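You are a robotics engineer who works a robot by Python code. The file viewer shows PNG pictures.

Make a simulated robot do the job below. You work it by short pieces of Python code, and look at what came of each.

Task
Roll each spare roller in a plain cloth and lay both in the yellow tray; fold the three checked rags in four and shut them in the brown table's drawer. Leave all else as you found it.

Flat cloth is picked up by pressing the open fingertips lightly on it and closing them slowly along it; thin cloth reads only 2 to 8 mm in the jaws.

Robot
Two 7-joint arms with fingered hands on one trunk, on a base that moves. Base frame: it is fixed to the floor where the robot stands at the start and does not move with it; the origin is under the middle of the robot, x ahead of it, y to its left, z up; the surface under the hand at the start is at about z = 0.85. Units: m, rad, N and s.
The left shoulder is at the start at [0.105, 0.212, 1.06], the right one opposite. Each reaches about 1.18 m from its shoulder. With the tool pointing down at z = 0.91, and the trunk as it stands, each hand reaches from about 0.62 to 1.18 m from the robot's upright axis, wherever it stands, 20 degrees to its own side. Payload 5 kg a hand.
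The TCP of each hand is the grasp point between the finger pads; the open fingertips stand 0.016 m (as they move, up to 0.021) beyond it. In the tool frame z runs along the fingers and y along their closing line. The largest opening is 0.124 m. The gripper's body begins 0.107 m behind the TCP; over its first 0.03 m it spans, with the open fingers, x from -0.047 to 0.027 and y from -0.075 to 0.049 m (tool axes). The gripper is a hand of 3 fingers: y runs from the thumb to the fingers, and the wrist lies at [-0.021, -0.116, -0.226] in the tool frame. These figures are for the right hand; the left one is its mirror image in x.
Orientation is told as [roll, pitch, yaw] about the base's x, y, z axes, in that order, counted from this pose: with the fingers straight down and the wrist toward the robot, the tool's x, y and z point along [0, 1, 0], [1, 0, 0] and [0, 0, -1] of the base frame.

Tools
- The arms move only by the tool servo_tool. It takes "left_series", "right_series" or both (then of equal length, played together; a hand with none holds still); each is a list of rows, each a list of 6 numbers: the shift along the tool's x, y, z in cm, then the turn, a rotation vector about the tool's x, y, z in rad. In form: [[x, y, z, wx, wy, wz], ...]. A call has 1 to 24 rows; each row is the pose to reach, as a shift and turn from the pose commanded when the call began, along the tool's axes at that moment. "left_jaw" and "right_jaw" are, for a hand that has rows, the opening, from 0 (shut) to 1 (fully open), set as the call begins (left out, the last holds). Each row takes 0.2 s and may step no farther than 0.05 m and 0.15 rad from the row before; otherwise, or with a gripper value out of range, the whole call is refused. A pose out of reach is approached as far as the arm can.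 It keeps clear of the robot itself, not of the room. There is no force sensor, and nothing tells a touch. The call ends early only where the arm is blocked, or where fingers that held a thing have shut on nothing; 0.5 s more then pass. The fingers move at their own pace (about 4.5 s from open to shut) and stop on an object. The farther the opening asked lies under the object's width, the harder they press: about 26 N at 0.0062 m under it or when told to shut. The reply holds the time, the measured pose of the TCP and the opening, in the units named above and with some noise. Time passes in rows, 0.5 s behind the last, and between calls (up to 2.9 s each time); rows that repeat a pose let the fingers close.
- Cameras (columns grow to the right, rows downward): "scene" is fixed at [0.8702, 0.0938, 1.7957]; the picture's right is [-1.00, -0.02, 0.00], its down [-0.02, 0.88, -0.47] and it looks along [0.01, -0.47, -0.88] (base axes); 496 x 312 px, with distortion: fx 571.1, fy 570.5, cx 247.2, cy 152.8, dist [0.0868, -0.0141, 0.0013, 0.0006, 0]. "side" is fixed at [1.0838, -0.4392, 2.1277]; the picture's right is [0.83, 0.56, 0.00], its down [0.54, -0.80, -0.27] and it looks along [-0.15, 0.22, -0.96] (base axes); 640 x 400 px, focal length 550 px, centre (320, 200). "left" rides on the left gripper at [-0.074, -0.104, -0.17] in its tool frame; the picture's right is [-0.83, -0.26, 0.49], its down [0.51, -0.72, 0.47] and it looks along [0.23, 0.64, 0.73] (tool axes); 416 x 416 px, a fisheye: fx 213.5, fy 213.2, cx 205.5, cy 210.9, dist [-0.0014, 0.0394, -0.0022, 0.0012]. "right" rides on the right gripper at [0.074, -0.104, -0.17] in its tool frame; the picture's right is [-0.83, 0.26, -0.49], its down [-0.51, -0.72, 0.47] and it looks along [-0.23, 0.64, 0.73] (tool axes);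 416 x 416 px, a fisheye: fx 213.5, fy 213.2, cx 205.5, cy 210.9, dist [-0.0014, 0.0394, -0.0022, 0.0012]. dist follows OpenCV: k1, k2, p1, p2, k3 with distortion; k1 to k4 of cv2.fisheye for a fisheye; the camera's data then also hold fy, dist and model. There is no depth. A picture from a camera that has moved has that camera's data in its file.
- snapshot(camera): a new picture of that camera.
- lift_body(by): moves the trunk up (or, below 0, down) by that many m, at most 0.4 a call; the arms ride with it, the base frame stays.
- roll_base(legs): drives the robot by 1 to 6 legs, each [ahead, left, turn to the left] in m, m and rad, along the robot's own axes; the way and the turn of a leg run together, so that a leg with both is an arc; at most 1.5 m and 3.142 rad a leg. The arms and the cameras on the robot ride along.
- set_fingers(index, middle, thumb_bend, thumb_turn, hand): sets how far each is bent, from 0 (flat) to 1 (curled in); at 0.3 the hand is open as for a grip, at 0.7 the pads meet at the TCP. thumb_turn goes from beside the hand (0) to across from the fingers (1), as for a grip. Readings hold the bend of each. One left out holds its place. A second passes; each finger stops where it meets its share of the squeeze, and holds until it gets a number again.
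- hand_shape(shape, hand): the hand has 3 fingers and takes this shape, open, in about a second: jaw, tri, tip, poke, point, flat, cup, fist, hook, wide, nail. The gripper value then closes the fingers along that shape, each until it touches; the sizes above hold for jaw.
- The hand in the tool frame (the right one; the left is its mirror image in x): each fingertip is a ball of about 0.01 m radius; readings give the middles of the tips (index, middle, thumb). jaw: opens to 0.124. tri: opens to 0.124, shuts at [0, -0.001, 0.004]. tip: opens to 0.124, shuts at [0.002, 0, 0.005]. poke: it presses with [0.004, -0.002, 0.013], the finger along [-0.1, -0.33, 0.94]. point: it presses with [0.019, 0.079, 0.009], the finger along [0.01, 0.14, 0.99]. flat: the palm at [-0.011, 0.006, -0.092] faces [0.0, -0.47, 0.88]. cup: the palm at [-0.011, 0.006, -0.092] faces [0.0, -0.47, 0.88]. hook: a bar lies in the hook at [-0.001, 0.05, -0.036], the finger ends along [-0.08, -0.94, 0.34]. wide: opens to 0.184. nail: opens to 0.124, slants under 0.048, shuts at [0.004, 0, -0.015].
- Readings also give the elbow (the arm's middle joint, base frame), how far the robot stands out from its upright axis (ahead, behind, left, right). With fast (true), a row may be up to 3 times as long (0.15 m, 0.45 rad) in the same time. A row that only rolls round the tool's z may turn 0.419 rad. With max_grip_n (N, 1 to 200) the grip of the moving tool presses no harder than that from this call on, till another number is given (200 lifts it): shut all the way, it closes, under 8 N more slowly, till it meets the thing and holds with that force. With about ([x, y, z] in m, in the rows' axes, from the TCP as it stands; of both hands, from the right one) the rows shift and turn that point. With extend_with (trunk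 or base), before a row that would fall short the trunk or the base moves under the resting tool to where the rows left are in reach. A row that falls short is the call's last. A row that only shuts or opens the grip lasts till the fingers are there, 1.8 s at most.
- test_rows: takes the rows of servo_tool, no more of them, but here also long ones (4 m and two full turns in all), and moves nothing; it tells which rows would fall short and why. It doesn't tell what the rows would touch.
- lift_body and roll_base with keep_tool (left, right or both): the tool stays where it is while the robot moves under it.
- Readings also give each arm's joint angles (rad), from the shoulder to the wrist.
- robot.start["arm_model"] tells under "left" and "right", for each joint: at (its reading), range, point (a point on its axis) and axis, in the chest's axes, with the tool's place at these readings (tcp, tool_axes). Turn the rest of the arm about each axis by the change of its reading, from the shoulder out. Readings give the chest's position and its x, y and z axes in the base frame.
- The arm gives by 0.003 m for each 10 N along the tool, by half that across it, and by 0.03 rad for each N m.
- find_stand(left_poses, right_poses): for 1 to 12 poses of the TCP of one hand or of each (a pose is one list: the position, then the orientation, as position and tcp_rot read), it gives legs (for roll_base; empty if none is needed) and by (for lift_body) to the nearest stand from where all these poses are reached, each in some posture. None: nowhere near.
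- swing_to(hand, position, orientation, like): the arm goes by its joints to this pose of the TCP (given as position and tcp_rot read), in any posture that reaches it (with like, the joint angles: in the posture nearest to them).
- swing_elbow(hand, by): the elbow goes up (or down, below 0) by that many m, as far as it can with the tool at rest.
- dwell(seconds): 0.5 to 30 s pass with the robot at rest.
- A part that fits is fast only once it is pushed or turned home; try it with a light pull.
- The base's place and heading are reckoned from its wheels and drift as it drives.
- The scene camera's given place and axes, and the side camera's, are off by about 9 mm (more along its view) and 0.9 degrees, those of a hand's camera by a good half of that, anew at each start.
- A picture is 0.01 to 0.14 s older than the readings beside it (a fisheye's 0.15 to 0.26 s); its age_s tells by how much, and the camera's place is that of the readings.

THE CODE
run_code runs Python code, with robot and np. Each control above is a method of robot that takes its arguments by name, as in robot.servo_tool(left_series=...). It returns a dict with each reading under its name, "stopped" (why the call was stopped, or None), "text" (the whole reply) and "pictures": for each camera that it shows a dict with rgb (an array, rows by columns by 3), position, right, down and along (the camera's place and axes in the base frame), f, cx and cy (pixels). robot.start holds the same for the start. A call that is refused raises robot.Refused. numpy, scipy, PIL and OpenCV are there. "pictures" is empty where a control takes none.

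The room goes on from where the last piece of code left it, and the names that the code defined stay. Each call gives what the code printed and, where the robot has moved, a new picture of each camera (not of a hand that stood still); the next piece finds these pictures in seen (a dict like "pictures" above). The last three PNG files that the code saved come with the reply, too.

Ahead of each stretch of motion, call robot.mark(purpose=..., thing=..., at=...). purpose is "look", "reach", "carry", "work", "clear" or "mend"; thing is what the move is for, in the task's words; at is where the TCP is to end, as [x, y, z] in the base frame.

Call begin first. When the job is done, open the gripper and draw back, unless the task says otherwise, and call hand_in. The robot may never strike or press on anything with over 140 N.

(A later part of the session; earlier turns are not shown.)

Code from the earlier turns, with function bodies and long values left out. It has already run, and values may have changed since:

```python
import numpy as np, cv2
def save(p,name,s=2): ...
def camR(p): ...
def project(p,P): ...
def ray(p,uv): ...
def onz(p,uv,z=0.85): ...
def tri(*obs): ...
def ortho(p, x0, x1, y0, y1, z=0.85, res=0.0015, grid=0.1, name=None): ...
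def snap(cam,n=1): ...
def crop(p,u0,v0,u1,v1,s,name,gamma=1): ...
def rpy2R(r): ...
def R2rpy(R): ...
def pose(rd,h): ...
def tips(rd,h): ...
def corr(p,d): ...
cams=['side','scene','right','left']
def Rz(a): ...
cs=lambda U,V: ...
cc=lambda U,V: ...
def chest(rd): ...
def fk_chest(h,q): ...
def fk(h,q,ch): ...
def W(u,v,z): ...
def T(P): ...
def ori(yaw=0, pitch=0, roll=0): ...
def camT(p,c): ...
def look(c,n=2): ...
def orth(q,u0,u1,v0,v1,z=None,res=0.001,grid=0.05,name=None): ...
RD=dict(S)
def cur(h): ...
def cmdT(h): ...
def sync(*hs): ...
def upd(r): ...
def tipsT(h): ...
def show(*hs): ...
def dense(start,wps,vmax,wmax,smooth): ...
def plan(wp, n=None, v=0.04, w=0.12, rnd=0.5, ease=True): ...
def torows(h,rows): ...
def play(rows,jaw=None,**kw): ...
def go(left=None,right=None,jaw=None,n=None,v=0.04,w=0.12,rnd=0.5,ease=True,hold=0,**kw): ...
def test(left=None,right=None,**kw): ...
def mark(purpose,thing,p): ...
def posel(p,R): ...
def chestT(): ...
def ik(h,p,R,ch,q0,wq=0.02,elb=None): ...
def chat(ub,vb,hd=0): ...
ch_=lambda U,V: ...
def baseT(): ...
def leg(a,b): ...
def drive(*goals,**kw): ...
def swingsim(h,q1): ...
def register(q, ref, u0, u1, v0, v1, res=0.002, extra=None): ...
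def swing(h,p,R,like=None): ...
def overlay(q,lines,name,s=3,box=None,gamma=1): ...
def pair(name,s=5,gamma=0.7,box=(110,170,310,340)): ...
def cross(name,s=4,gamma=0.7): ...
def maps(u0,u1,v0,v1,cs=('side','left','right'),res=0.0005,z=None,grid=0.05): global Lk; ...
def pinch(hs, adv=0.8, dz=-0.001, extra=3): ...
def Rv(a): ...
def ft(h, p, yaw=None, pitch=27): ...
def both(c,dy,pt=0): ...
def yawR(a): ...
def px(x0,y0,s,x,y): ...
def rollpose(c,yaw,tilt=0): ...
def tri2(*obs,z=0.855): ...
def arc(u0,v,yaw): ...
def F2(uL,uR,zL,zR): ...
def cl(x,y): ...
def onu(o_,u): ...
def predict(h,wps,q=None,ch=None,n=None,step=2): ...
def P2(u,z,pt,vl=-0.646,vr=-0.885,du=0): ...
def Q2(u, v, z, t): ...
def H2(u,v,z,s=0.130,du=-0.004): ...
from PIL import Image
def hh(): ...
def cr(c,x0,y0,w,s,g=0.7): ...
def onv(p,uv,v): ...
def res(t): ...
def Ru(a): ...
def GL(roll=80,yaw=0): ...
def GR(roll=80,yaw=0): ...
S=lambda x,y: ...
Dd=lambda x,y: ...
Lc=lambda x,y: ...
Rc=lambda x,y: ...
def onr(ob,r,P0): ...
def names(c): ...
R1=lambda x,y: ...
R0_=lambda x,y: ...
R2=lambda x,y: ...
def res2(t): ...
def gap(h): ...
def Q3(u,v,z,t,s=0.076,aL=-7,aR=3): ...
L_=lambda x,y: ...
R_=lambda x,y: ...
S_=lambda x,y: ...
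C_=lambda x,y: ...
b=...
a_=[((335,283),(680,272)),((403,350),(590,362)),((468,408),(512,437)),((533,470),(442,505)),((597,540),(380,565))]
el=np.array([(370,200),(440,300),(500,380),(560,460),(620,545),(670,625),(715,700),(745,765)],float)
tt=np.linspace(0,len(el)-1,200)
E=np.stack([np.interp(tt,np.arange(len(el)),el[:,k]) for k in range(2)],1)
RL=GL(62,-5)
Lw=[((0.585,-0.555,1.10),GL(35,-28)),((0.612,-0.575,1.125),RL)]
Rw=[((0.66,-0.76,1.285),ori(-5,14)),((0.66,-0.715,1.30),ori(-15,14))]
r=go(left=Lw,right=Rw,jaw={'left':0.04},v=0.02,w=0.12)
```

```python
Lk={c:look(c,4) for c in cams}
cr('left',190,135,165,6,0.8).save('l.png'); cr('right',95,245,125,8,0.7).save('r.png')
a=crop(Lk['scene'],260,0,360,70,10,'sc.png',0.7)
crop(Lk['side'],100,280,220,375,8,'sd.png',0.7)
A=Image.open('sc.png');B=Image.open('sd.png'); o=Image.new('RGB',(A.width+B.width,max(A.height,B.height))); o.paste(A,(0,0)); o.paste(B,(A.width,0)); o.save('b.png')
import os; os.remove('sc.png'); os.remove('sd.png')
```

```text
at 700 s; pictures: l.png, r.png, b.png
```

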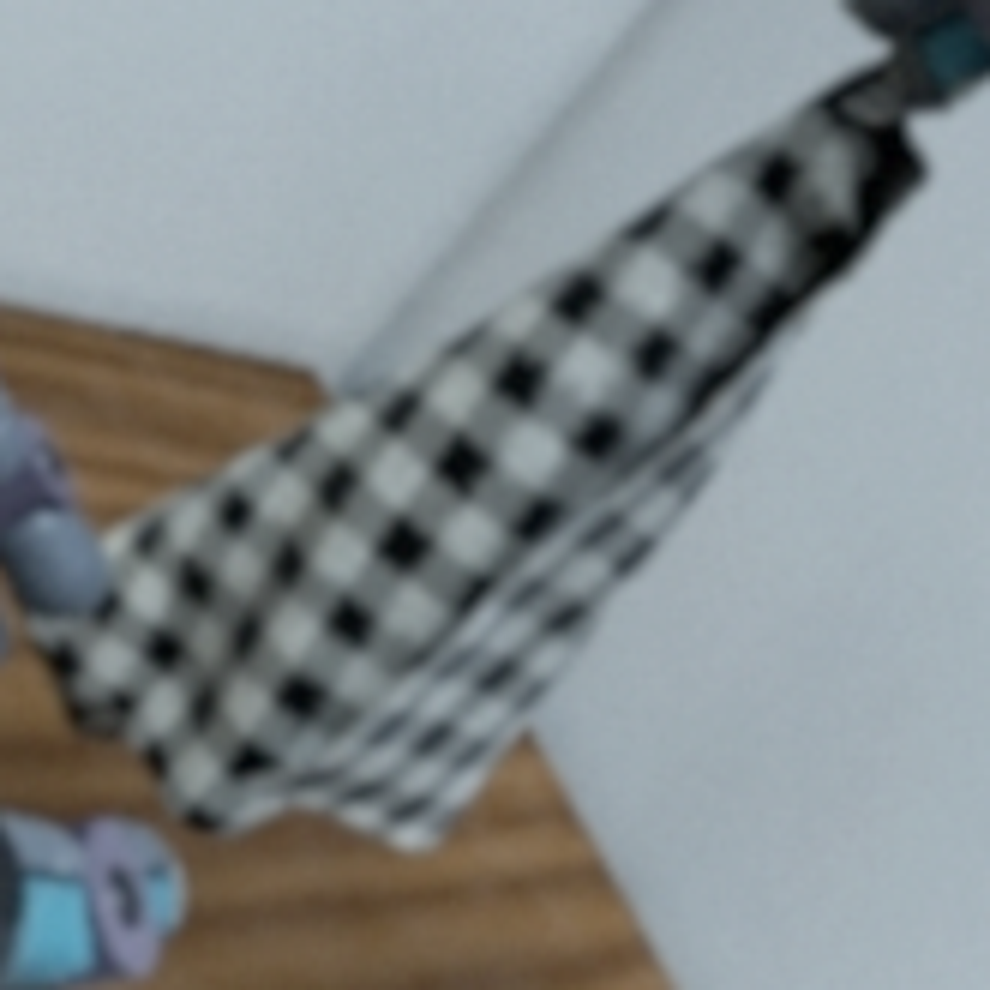

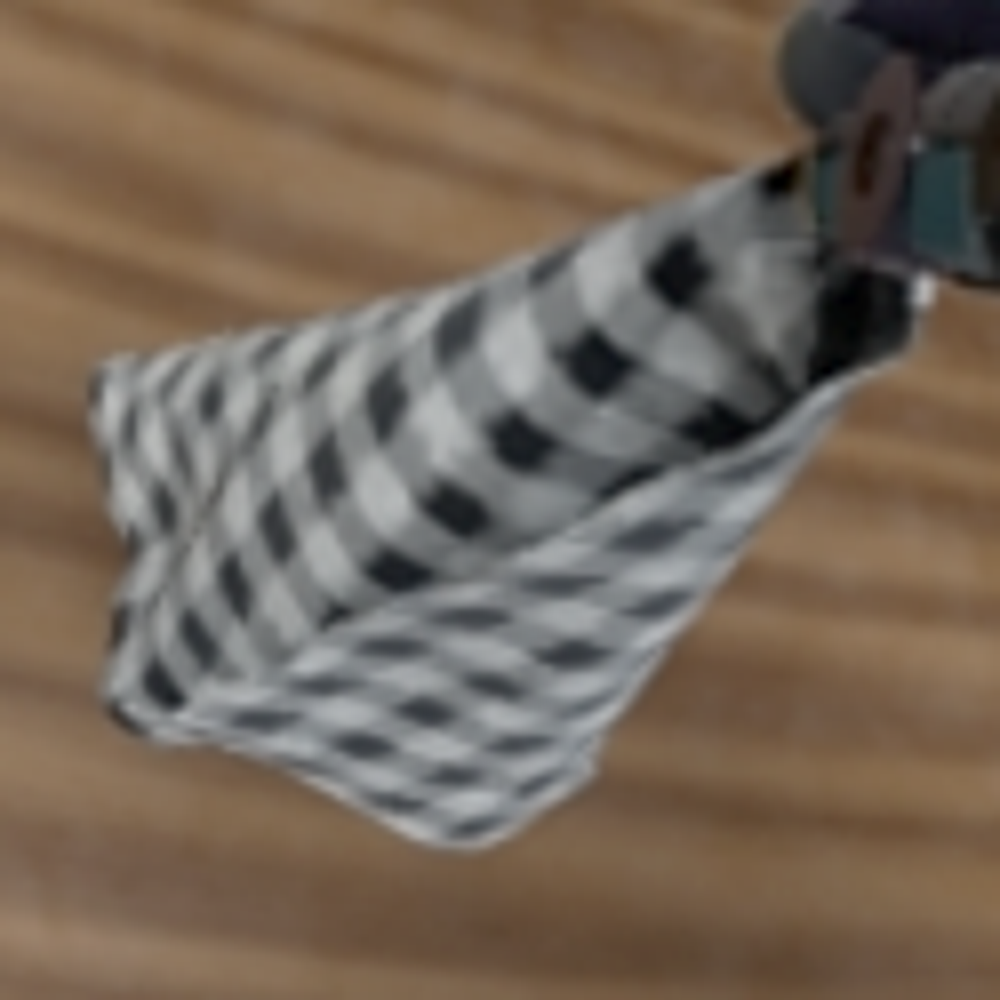

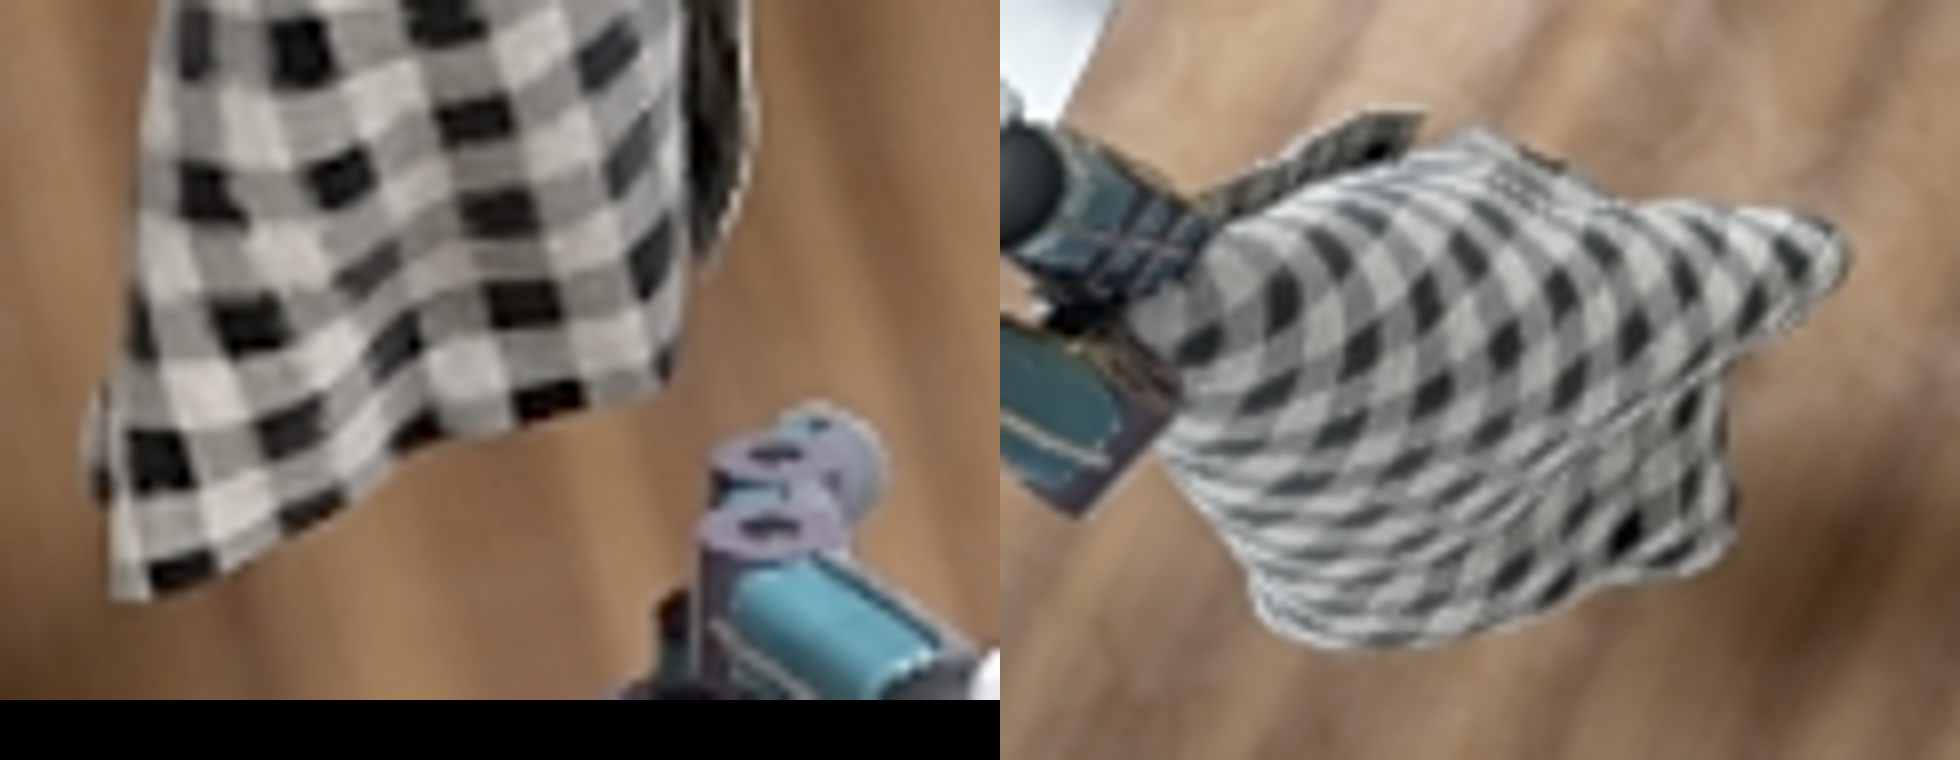

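```python
L_=lambda x,y:(Lk['left'],px(190,135,6,x,y)); R_=lambda x,y:(Lk['right'],px(95,245,8,x,y))
S_=lambda x,y:(Lk['side'],px(100,280,8,x-1000,y)); C_=lambda x,y:(Lk['scene'],px(260,0,10,x,y))
print('B',tri(S_(1423,110),C_(700,278)),tri(S_(1423,110),L_(262,785)),tri(C_(700,278),R_(150,718)))
b=[((205,818),(120,715)),((250,762),(163,688)),((298,695),(198,642)),((350,622),(233,590)),((405,545),(275,525)),((463,462),(325,465)),((520,378),(385,397))]
for l,r_ in b: print('b',tri(L_(*l),R_(*r_)))
for l,r_ in [((653,352),(520,440)),((598,437),(457,510)),((538,517),(400,570))]: print('a',tri(L_(*l),R_(*r_)))
def curve(pts):
    el=np.array(pts,float); tt=np.linspace(0,len(el)-1,300); return np.stack([np.interp(tt,np.arange(len(el)),el[:,k]) for k in range(2)],1)
E=curve([(740,440),(600,505),(500,565),(400,600),(300,650),(230,685),(150,718)])
for p in [(745,10),(752,70),(755,120),(745,180),(725,230),(702,275)]:
    best=min((tri(R_(*e),C_(*p)) for e in E),key=lambda t:sum(t[1])); print('edge R/C',best)
E2=curve([(790,320),(690,425),(600,495),(500,578),(420,660),(340,735),(262,785)])
for p in [(600,505),(500,565),(400,600),(300,650),(230,685)]:
    best=min((tri(L_(*e),R_(*p)) for e in E2),key=lambda t:sum(t[1])); print('edge L/R',best)
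print('tips told',tipsT('left'))
print('index tip seen',tri(C_(835,455),(Lk['right'],(56.5,301))),tri(C_(835,455),L_(60,565)),tri((Lk['right'],(56.5,301)),L_(60,565)))
```

```text
B (array([ 0.6253, -0.6724,  1.0638]), [0.0002, 0.0002]) (array([ 0.6251, -0.6738,  1.0705]), [0.0025, 0.0025]) (array([ 0.6242, -0.6774,  1.0583]), [0.0008, 0.0008])
b (array([ 0.6257, -0.6727,  1.0511]), [0.0001, 0.0001])
b (array([ 0.6305, -0.678 ,  1.0685]), [0.0008, 0.0008])
b (array([ 0.6363, -0.6801,  1.0902]), [0.0007, 0.0007])
b (array([ 0.6417, -0.6813,  1.1132]), [0.0004, 0.0004])
b (array([ 0.648 , -0.6832,  1.1358]), [0.0007, 0.0007])
b (array([ 0.6532, -0.6855,  1.1588]), [0.0006, 0.0006])
b (array([ 0.6592, -0.6889,  1.1807]), [0.0006, 0.0006])
a (array([ 0.6466, -0.7038,  1.2044]), [0.0001, 0.0001])
a (array([ 0.641 , -0.7018,  1.1826]), [0.0002, 0.0002])
a (array([ 0.6364, -0.6998,  1.1601]), [0.0, 0.0])
edge R/C (array([ 0.6219, -0.6821,  1.1145]), [0.0001, 0.0001])
edge R/C (array([ 0.6205, -0.6783,  1.1048]), [0.0, 0.0])
edge R/C (array([ 0.6197, -0.6755,  1.0962]), [0.0, 0.0])
edge R/C (array([ 0.62  , -0.6742,  1.0838]), [0.0, 0.0])
edge R/C (array([ 0.6218, -0.6753,  1.0714]), [0.0003, 0.0003])
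edge R/C (array([ 0.624 , -0.6773,  1.0591]), [0.0008, 0.0008])
edge L/R (array([ 0.63  , -0.7081,  1.2246]), [0.0, 0.0])
edge L/R (array([ 0.6306, -0.7069,  1.1891]), [0.0, 0.0])
edge L/R (array([ 0.6305, -0.6995,  1.1617]), [0.0, 0.0])
edge L/R (array([ 0.6274, -0.6913,  1.129 ]), [0.0, 0.0])
edge L/R (array([ 0.6231, -0.6831,  1.1099]), [0.0, 0.0])
tips told [[ 0.6417 -0.5861  1.1306]
 [ 0.6425 -0.5735  1.1091]
 [ 0.5808 -0.5751  1.1248]]
index tip seen (array([ 0.6374, -0.5799,  1.1335]), [0.0013, 0.0013]) (array([ 0.6377, -0.5827,  1.1327]), [0.001, 0.001]) (array([ 0.6348, -0.5797,  1.1372]), [0.0005, 0.0005])
at 700 s; pictures: none, as the robot has not moved
```

```python
def views(tag=''):
    global Lk
    Lk={c:look(c,2) for c in cams}
    a=cr('left',150,170,160,6,0.8); b=cr('right',60,245,160,6,0.7)
    o=Image.new('RGB',(a.width+b.width,a.height)); o.paste(a,(0,0)); o.paste(b,(a.width,0)); o.save('a.png')
    def c2(c,x0,y0,x1,y1,s): 
        rgb=Lk[c]['rgb'][y0:y1,x0:x1]; return Image.fromarray((255*(rgb/255.)**0.7).astype(np.uint8)).resize(((x1-x0)*s,(y1-y0)*s),Image.BICUBIC)
    A=c2('scene',260,0,380,80,8); B=c2('side',90,255,210,375,7)
    o=Image.new('RGB',(A.width+B.width,max(A.height,B.height))); o.paste(A,(0,0)); o.paste(B,(A.width,0)); o.save('b.png')
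pB=(0.610,-0.684,1.100)
mark('reach','black checked rag: second corner',pB)
r=go(left=[((0.610,-0.655,1.104),RL),(pB,RL)],v=0.018)
print(tipsT('left')); views()
```

```text
[[ 0.6393 -0.6956  1.1057]
 [ 0.6401 -0.683   1.0842]
 [ 0.5784 -0.6846  1.0999]]
at 703 s; pictures: scene, left, side, a.png, b.png
```

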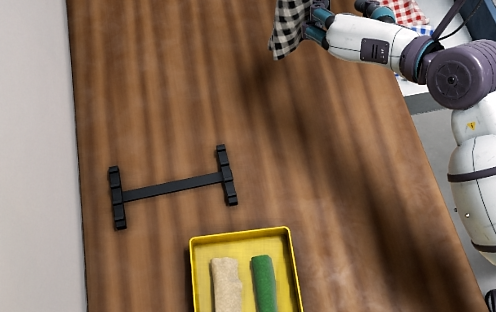

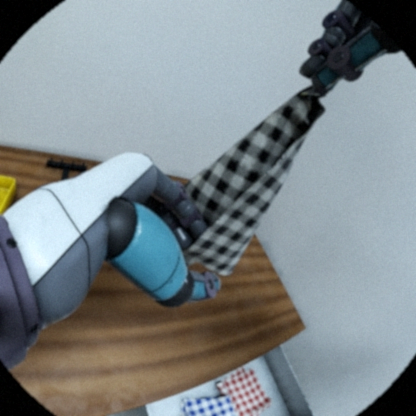

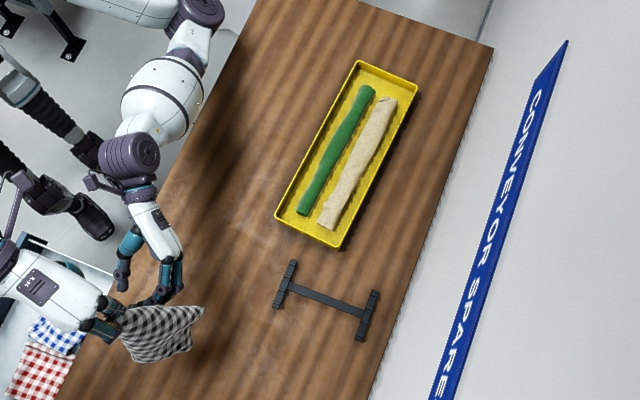

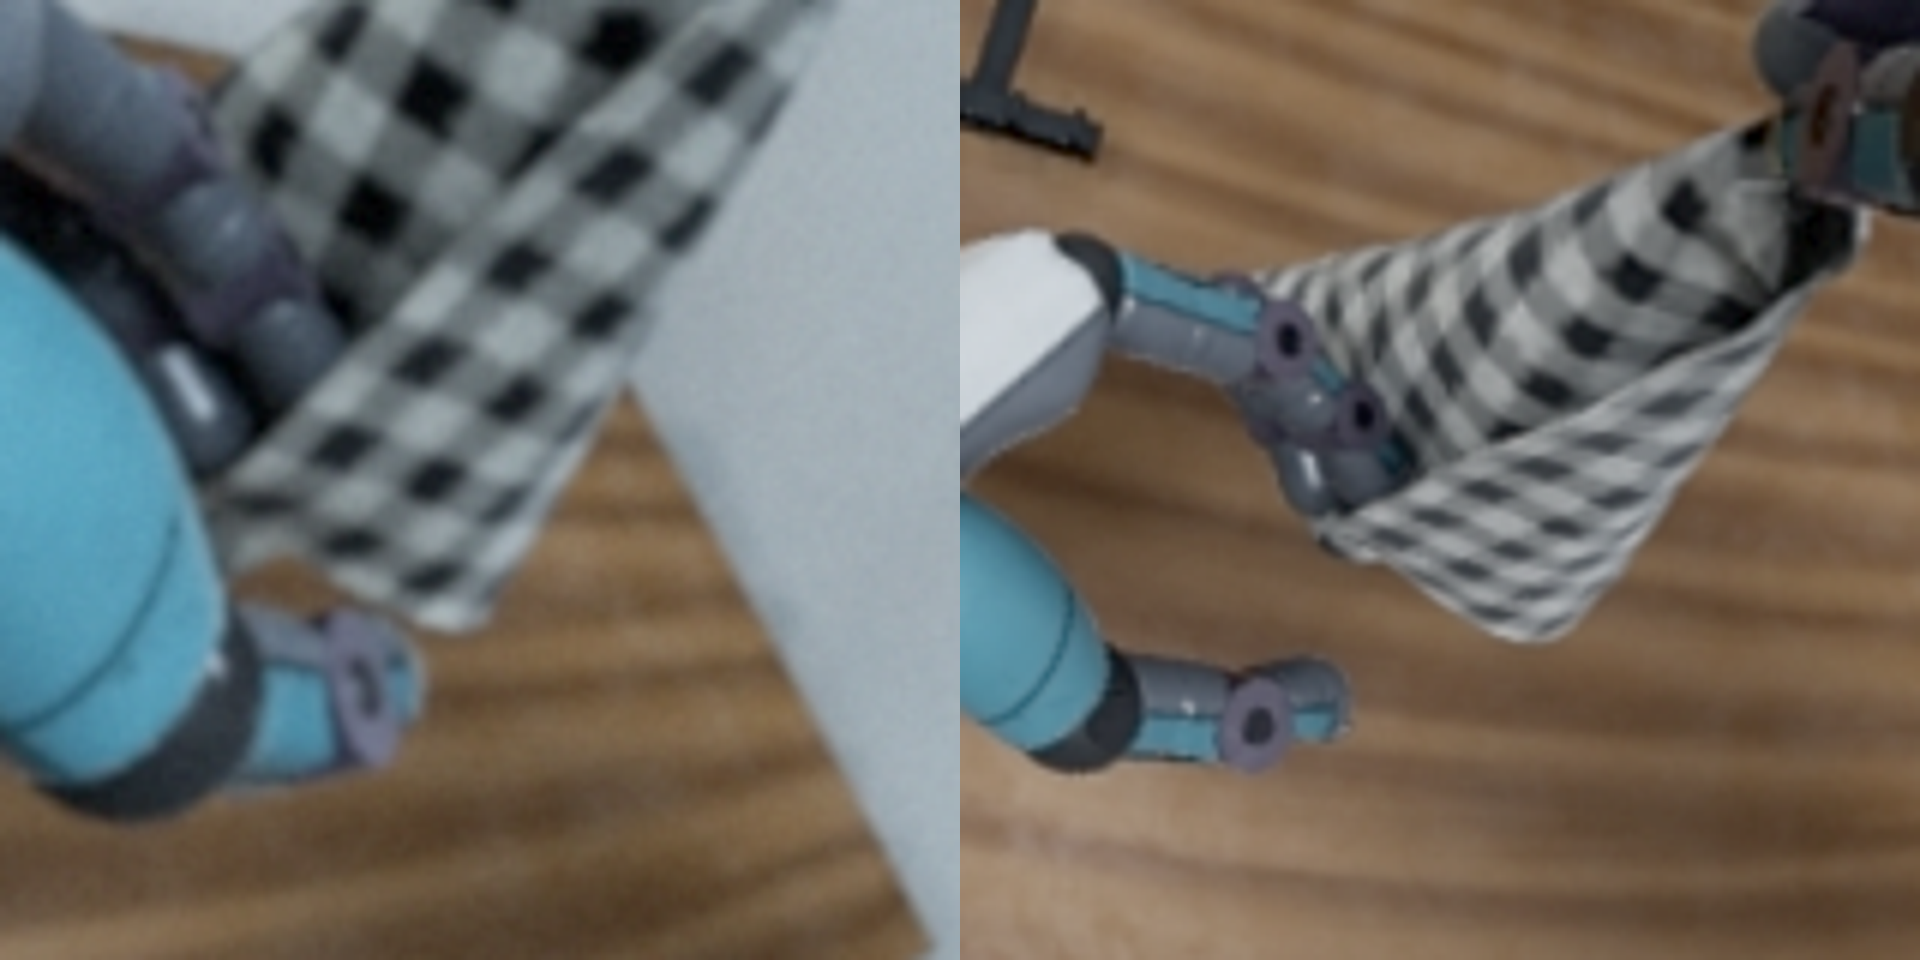

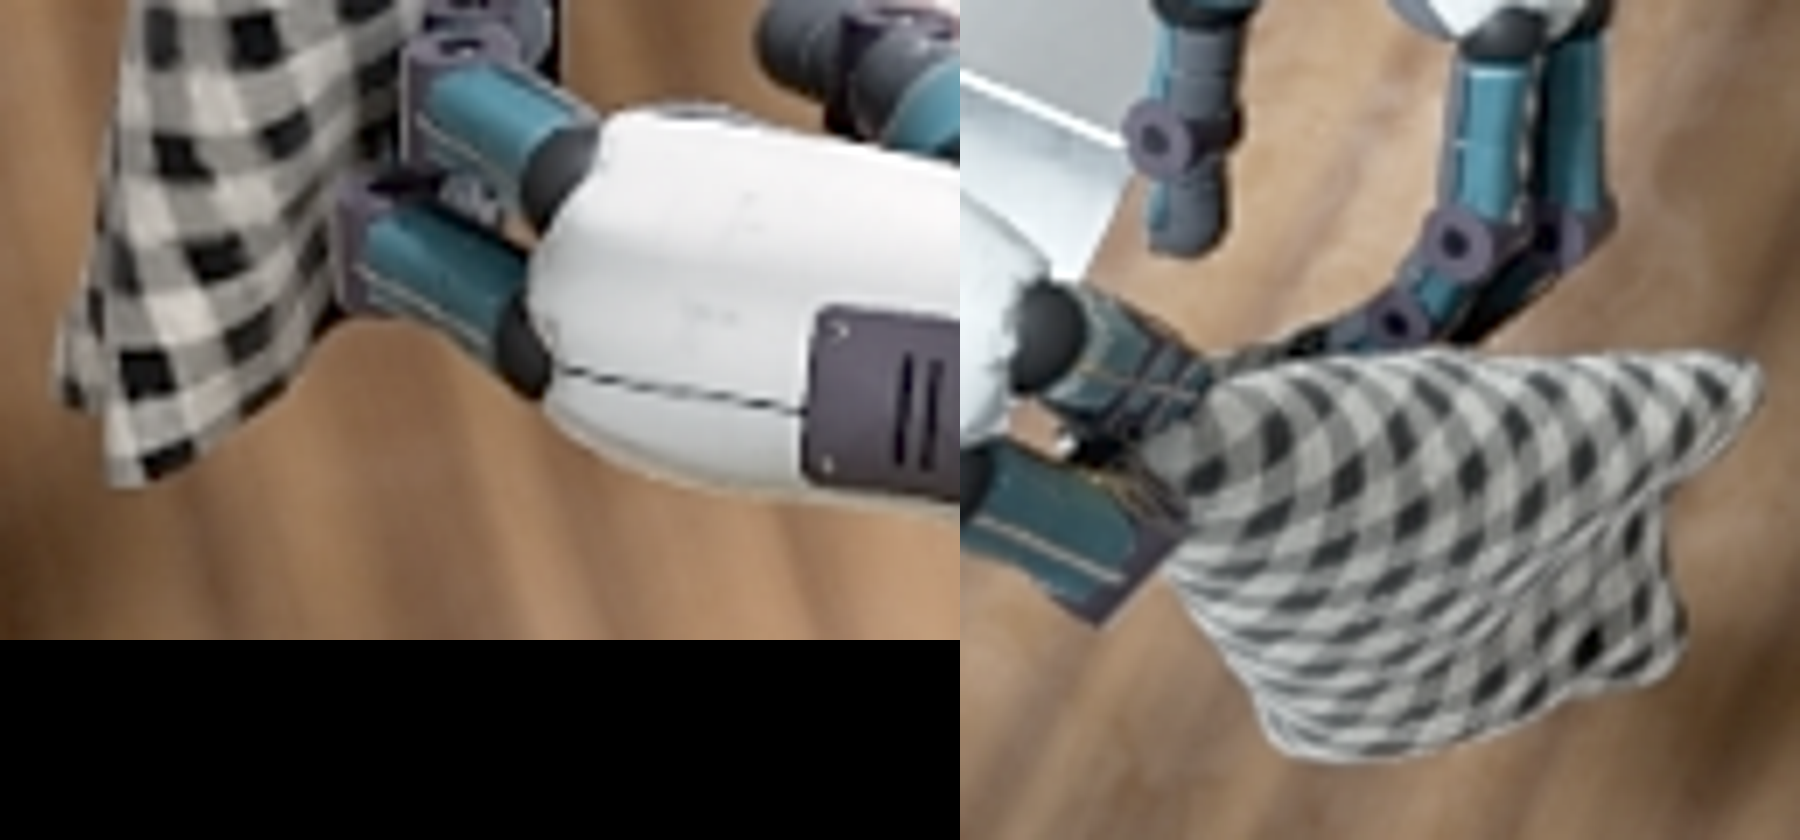

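```python
pB=(0.603,-0.703,1.088)
mark('reach','black checked rag: second corner',pB)
r=go(left=[((0.608,-0.697,1.097),RL),(pB,RL)],v=0.008)
print(tipsT('left')); views()
```

```text
[[ 0.6325 -0.7146  1.0939]
 [ 0.6333 -0.702   1.0724]
 [ 0.5716 -0.7036  1.0881]]
at 705 s; pictures: scene, left, side, a.png, b.png
```

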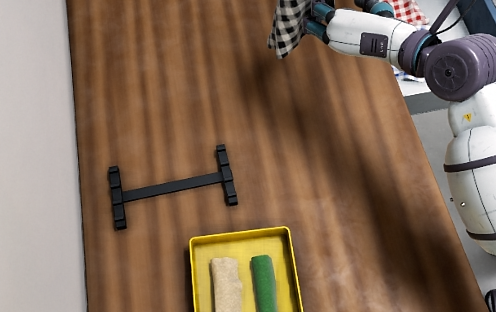

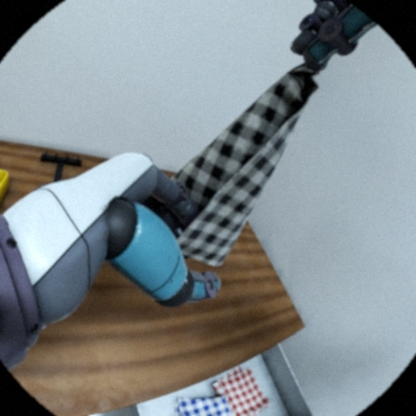

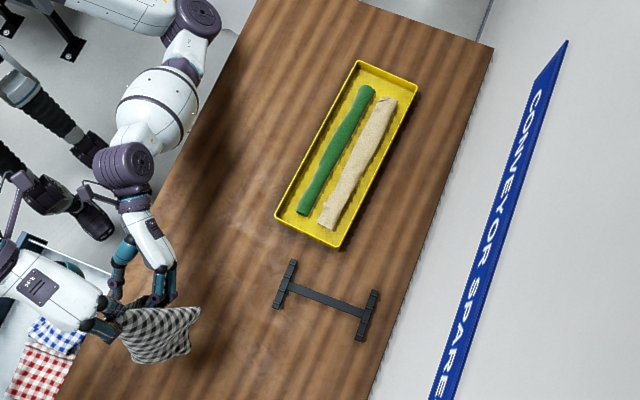

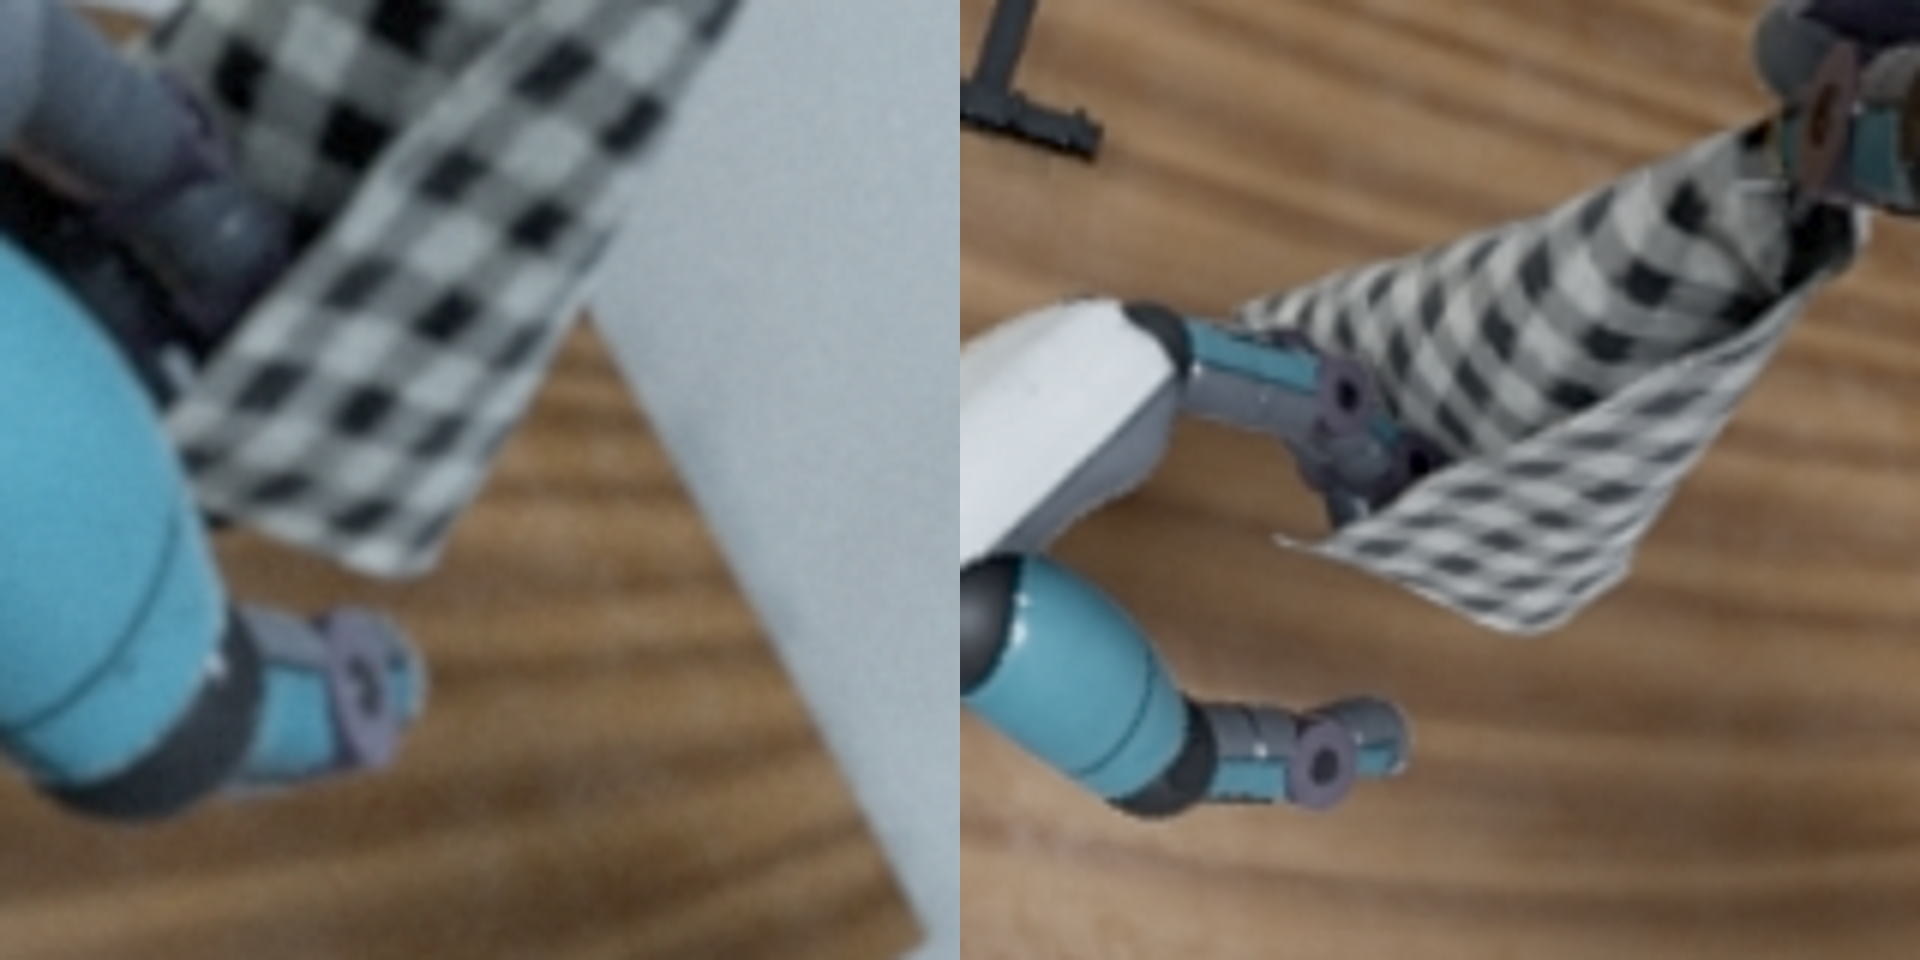

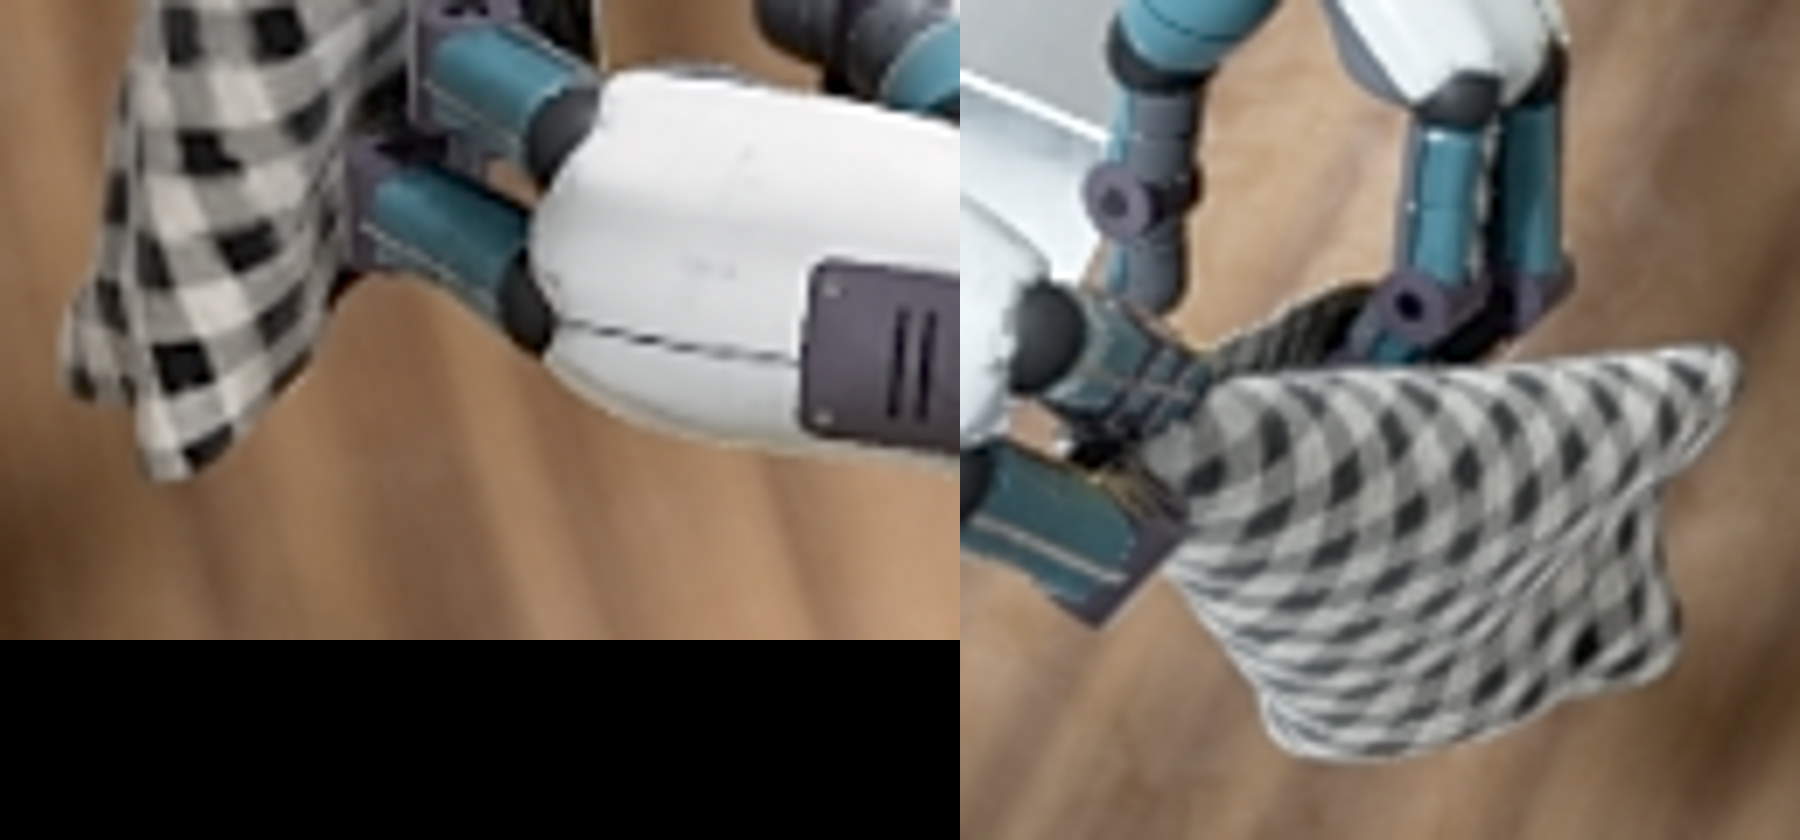

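```python
pB=(0.606,-0.698,1.080)
mark('work','black checked rag: pinch the second corner',pB)
r=go(left=[(pB,RL)],jaw={'left':0},n=7,max_grip_n=11)
print(r['stopped'],gap('left'),gap('right')); views()
```

```text
None (0.0197, 0.02) (0.0143, 0.0198)
at 710 s; pictures: scene, left, side, a.png, b.png
```

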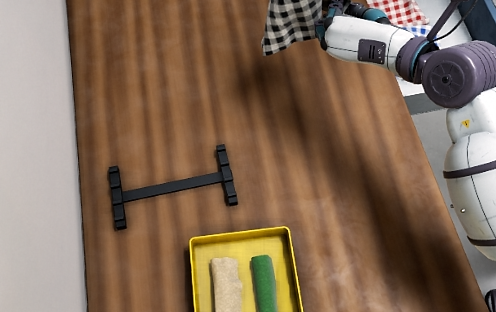

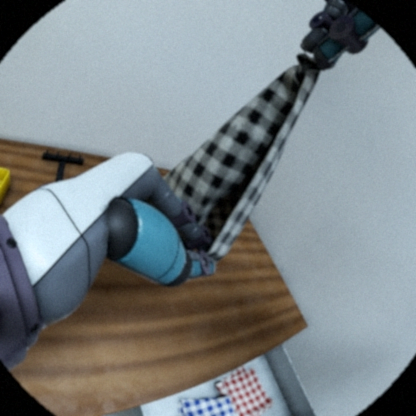

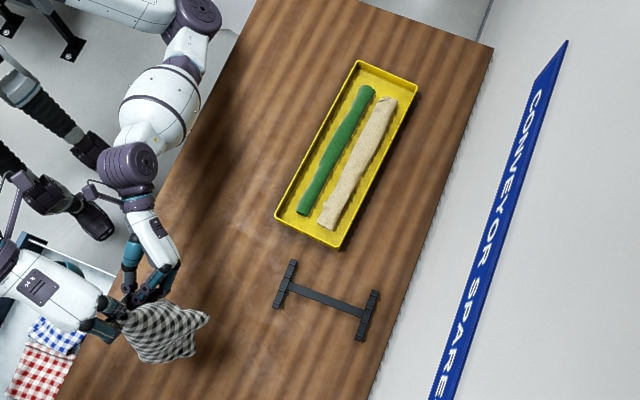

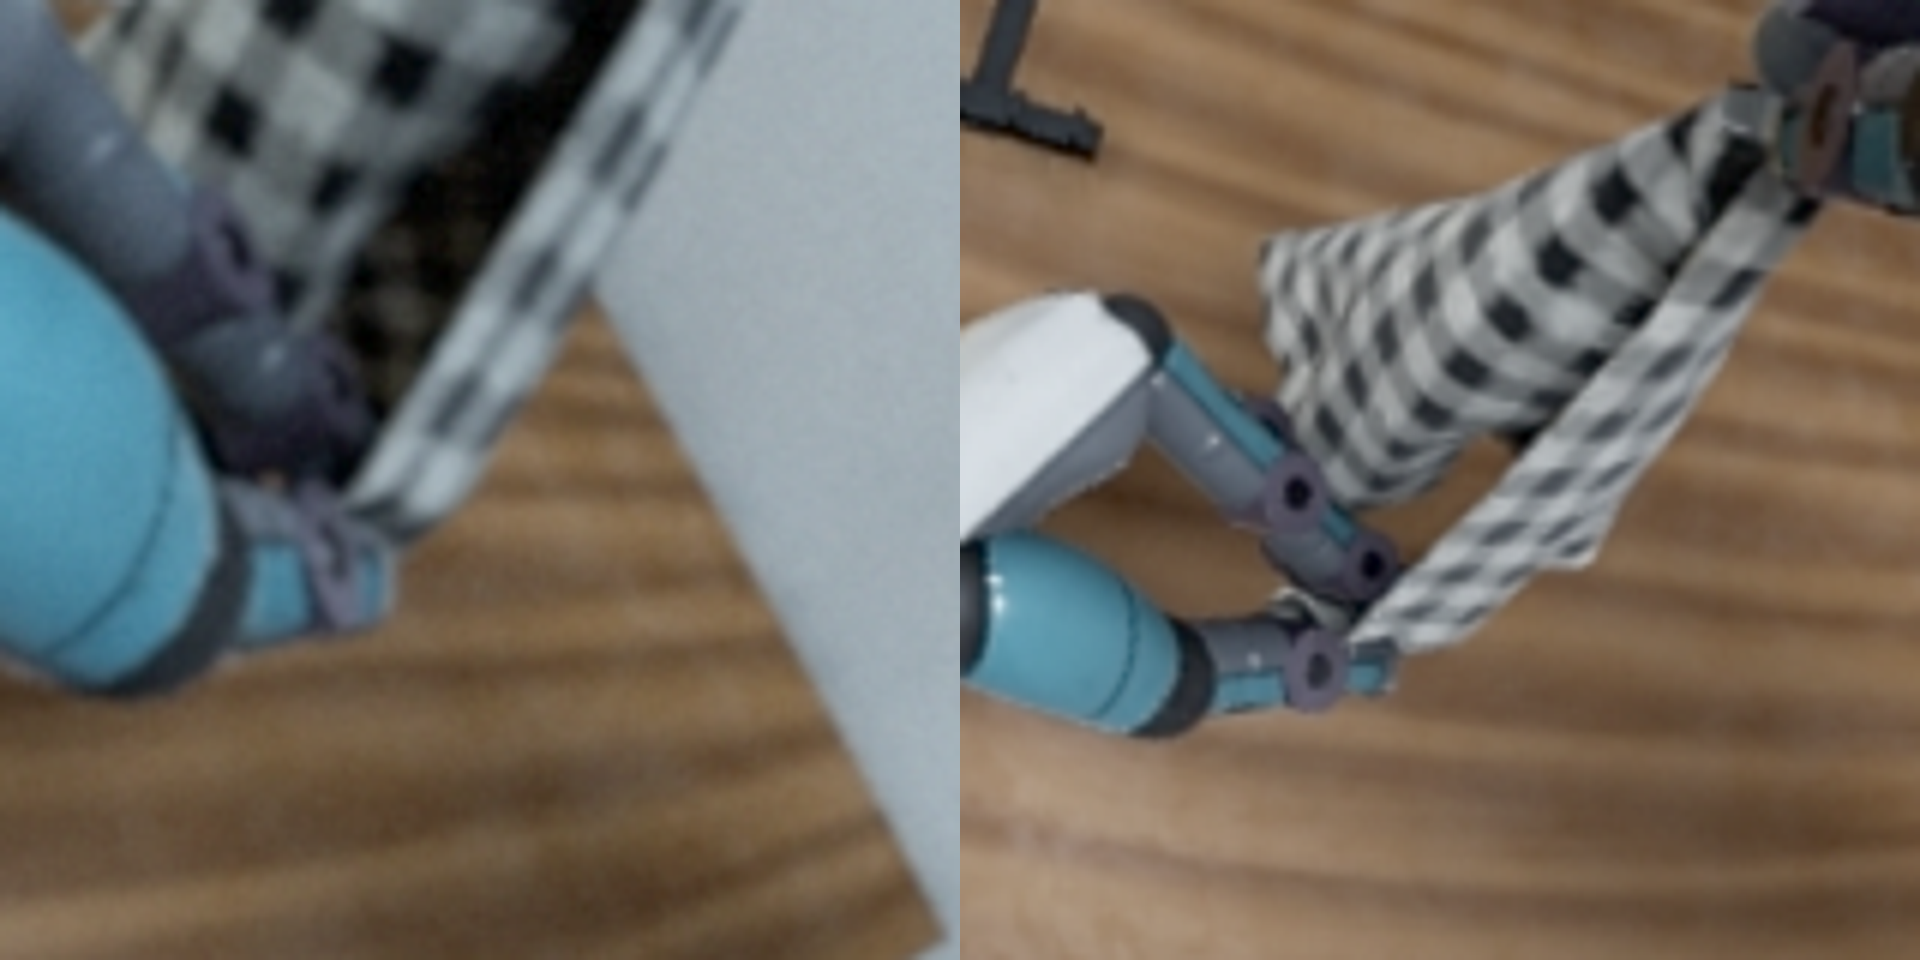

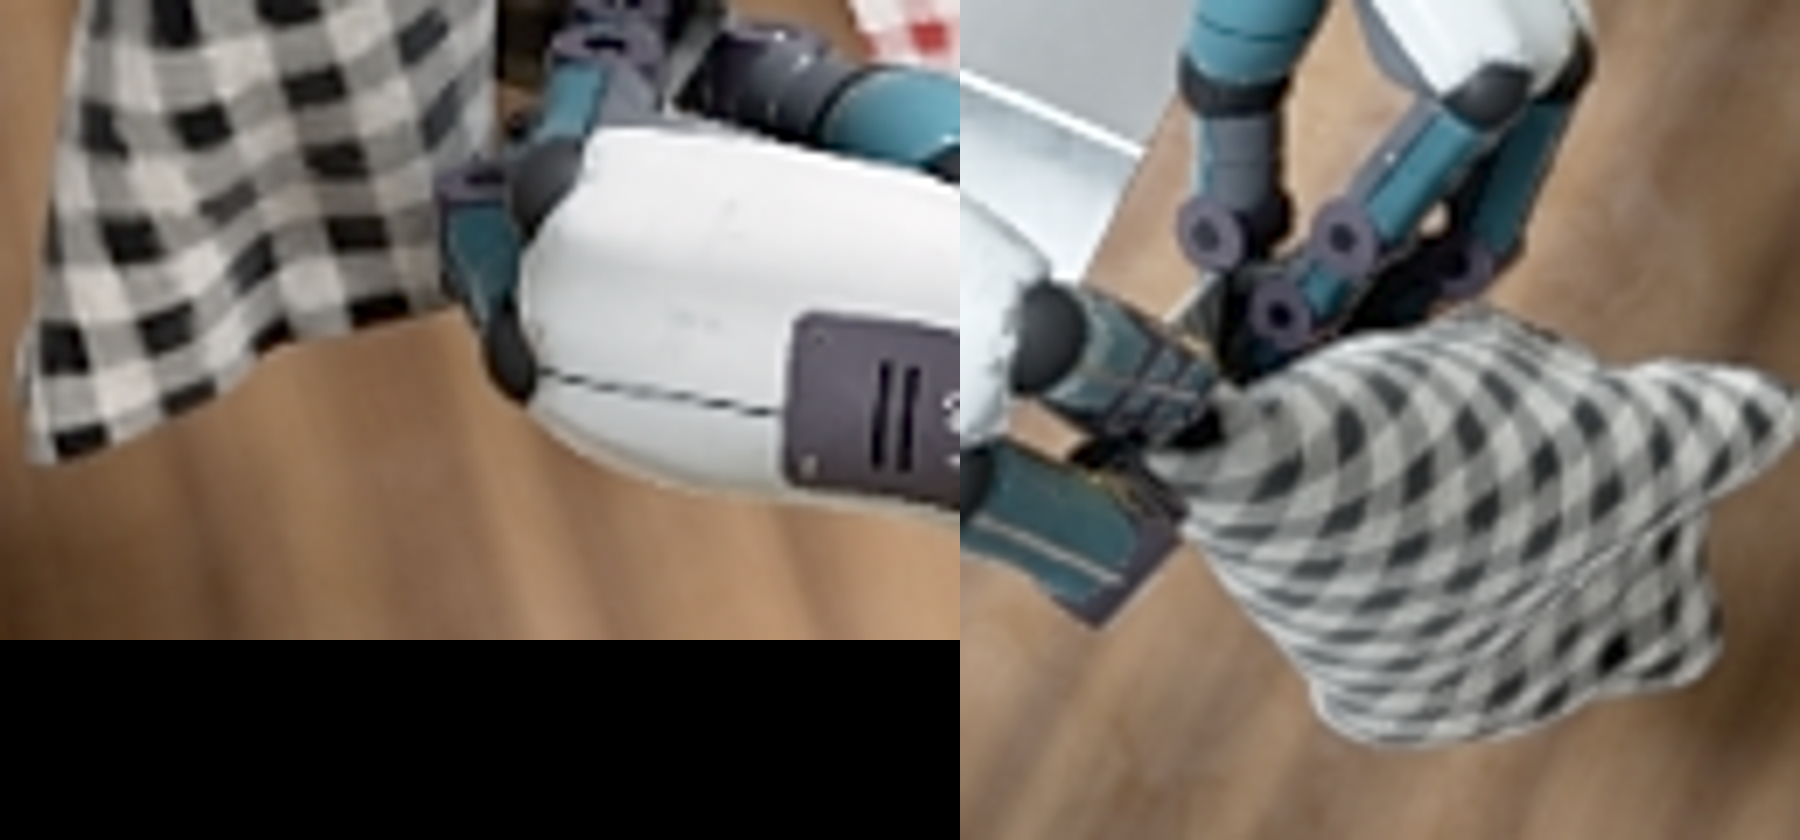

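```python
pl0,_=cmdT('left'); pr0,Rr0=cmdT('right')
def spread(k):
    # k 0..1
    mid=(1-k)*(pl0+pr0)/2+k*np.array([0.66,-0.725,1.20])
    d0=pr0-pl0; L0=np.linalg.norm(d0); a0=np.arctan2(d0[2],-d0[1]); a=a0*(1-k)
    L=L0+(0.200-L0)*min(1,k*3); du=d0[0]*(1-k)+0.02*k
    h=np.sqrt(L*L-du*du); d=np.array([du,-h*np.cos(a),h*np.sin(a)])
    return (mid-d/2,GL(62*(1-k)+0*k,-5)@np.eye(3)),(mid+d/2,Ru(24*k)@ori(-15-35*k,14-4*k))
S=[spread(k) for k in (0.2,0.4,0.6,0.8,1.0)]
Lw=[s[0] for s in S]; Rw=[s[1] for s in S]
predict('left',Lw,step=3); print(); predict('right',Rw,step=3)
r=test(left=Lw,right=Rw,v=0.02,w=0.1)
cam_t={'left':np.array([-0.074,-0.104,-0.17]),'right':np.array([0.074,-0.104,-0.17])}; wr_t={'left':np.array([0.021,-0.116,-0.226]),'right':np.array([-0.021,-0.116,-0.226])}
def clear(l,r_):
    def pts(h,pR):
        p,R=pR; return np.array([p+R@x for x in (cam_t[h],wr_t[h],wr_t[h]*0.75,wr_t[h]*0.5+[0,0.03,0],[0,0.04,-0.07])])
    A=pts('left',l);B=pts('right',r_); return np.linalg.norm(A[:,None]-B[None],axis=2).min().round(3)
print([clear(*s) for s in S])
```

```text
[ 0.608 -0.693  1.083] elbow [ 0.412 -0.08   1.014] q [ 1.01  0.64 -0.78  2.11  0.48 -0.96  1.75] err 0.0000
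   [ 0.621 -0.658  1.112] elbow [ 0.466 -0.088  1.084] q [ 1.23  0.67 -0.84  2.12  0.65 -1.31  1.61] err 0.0000
   [ 0.635 -0.633  1.151] elbow [ 0.511 -0.129  1.156] q [ 1.47  0.62 -0.93  2.05  0.76 -1.65  1.47] err 0.0000
   [ 0.649 -0.626  1.195] elbow [ 0.541 -0.188  1.227] q [ 1.67  0.51 -1.04  1.91  0.81 -1.91  1.32] err 0.0000
   [ 0.65  -0.626  1.2  ] elbow [ 0.543 -0.194  1.235] q [ 1.69  0.5  -1.05  1.89  0.81 -1.94  1.3 ] err 0.0000

   [ 0.661 -0.725  1.296] elbow [ 0.227 -1.01   1.318] q [ 1.89  0.61 -1.16  1.88  0.88 -1.57  1.09] err 0.0000
   [ 0.665 -0.789  1.259] elbow [ 0.207 -1.025  1.292] q [ 1.83  0.66 -1.12  1.81  0.91 -1.62  1.28] err 0.0000
   [ 0.67  -0.823  1.206] elbow [ 0.203 -1.026  1.264] q [ 1.75  0.67 -1.09  1.71  0.98 -1.67  1.47] err 0.0000
   [ 0.67  -0.824  1.2  ] elbow [ 0.204 -1.025  1.261] q [ 1.74  0.66 -1.08  1.7   0.99 -1.67  1.49] err 0.0000
13 rows: every row is in reach
left fingertips at the last pose, as now bent (base frame): [[0.773, -0.485, 1.194], [0.767, -0.46, 1.195], [0.755, -0.477, 1.195]]
right fingertips at the last pose, as now bent (base frame): [[0.831, -0.659, 1.2], [0.82, -0.678, 1.193], [0.817, -0.659, 1.199]]
[np.float64(0.19), np.float64(0.163), np.float64(0.145), np.float64(0.13), np.float64(0.121)]
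at 711 s; pictures: scene, side
```

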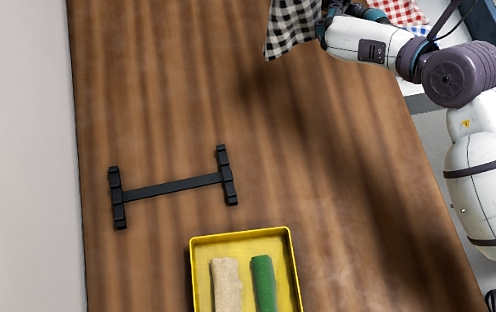

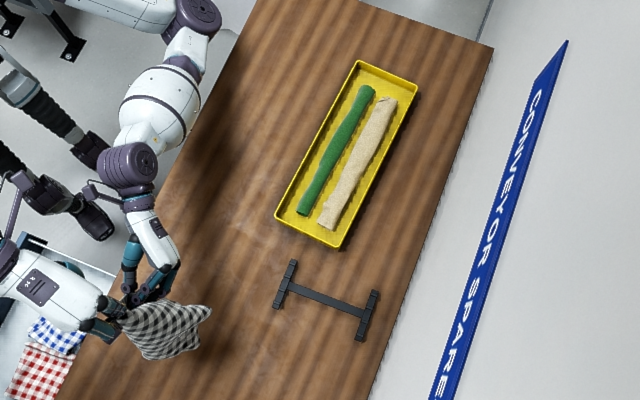

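```python
views()
cr('left',250,0,130,7,0.7).save('c.png')
print(gap('left'),gap('right'))
```

```text
(0.0197, 0.02) (0.0143, 0.0198)
at 711 s; pictures: a.png, b.png, c.png
```

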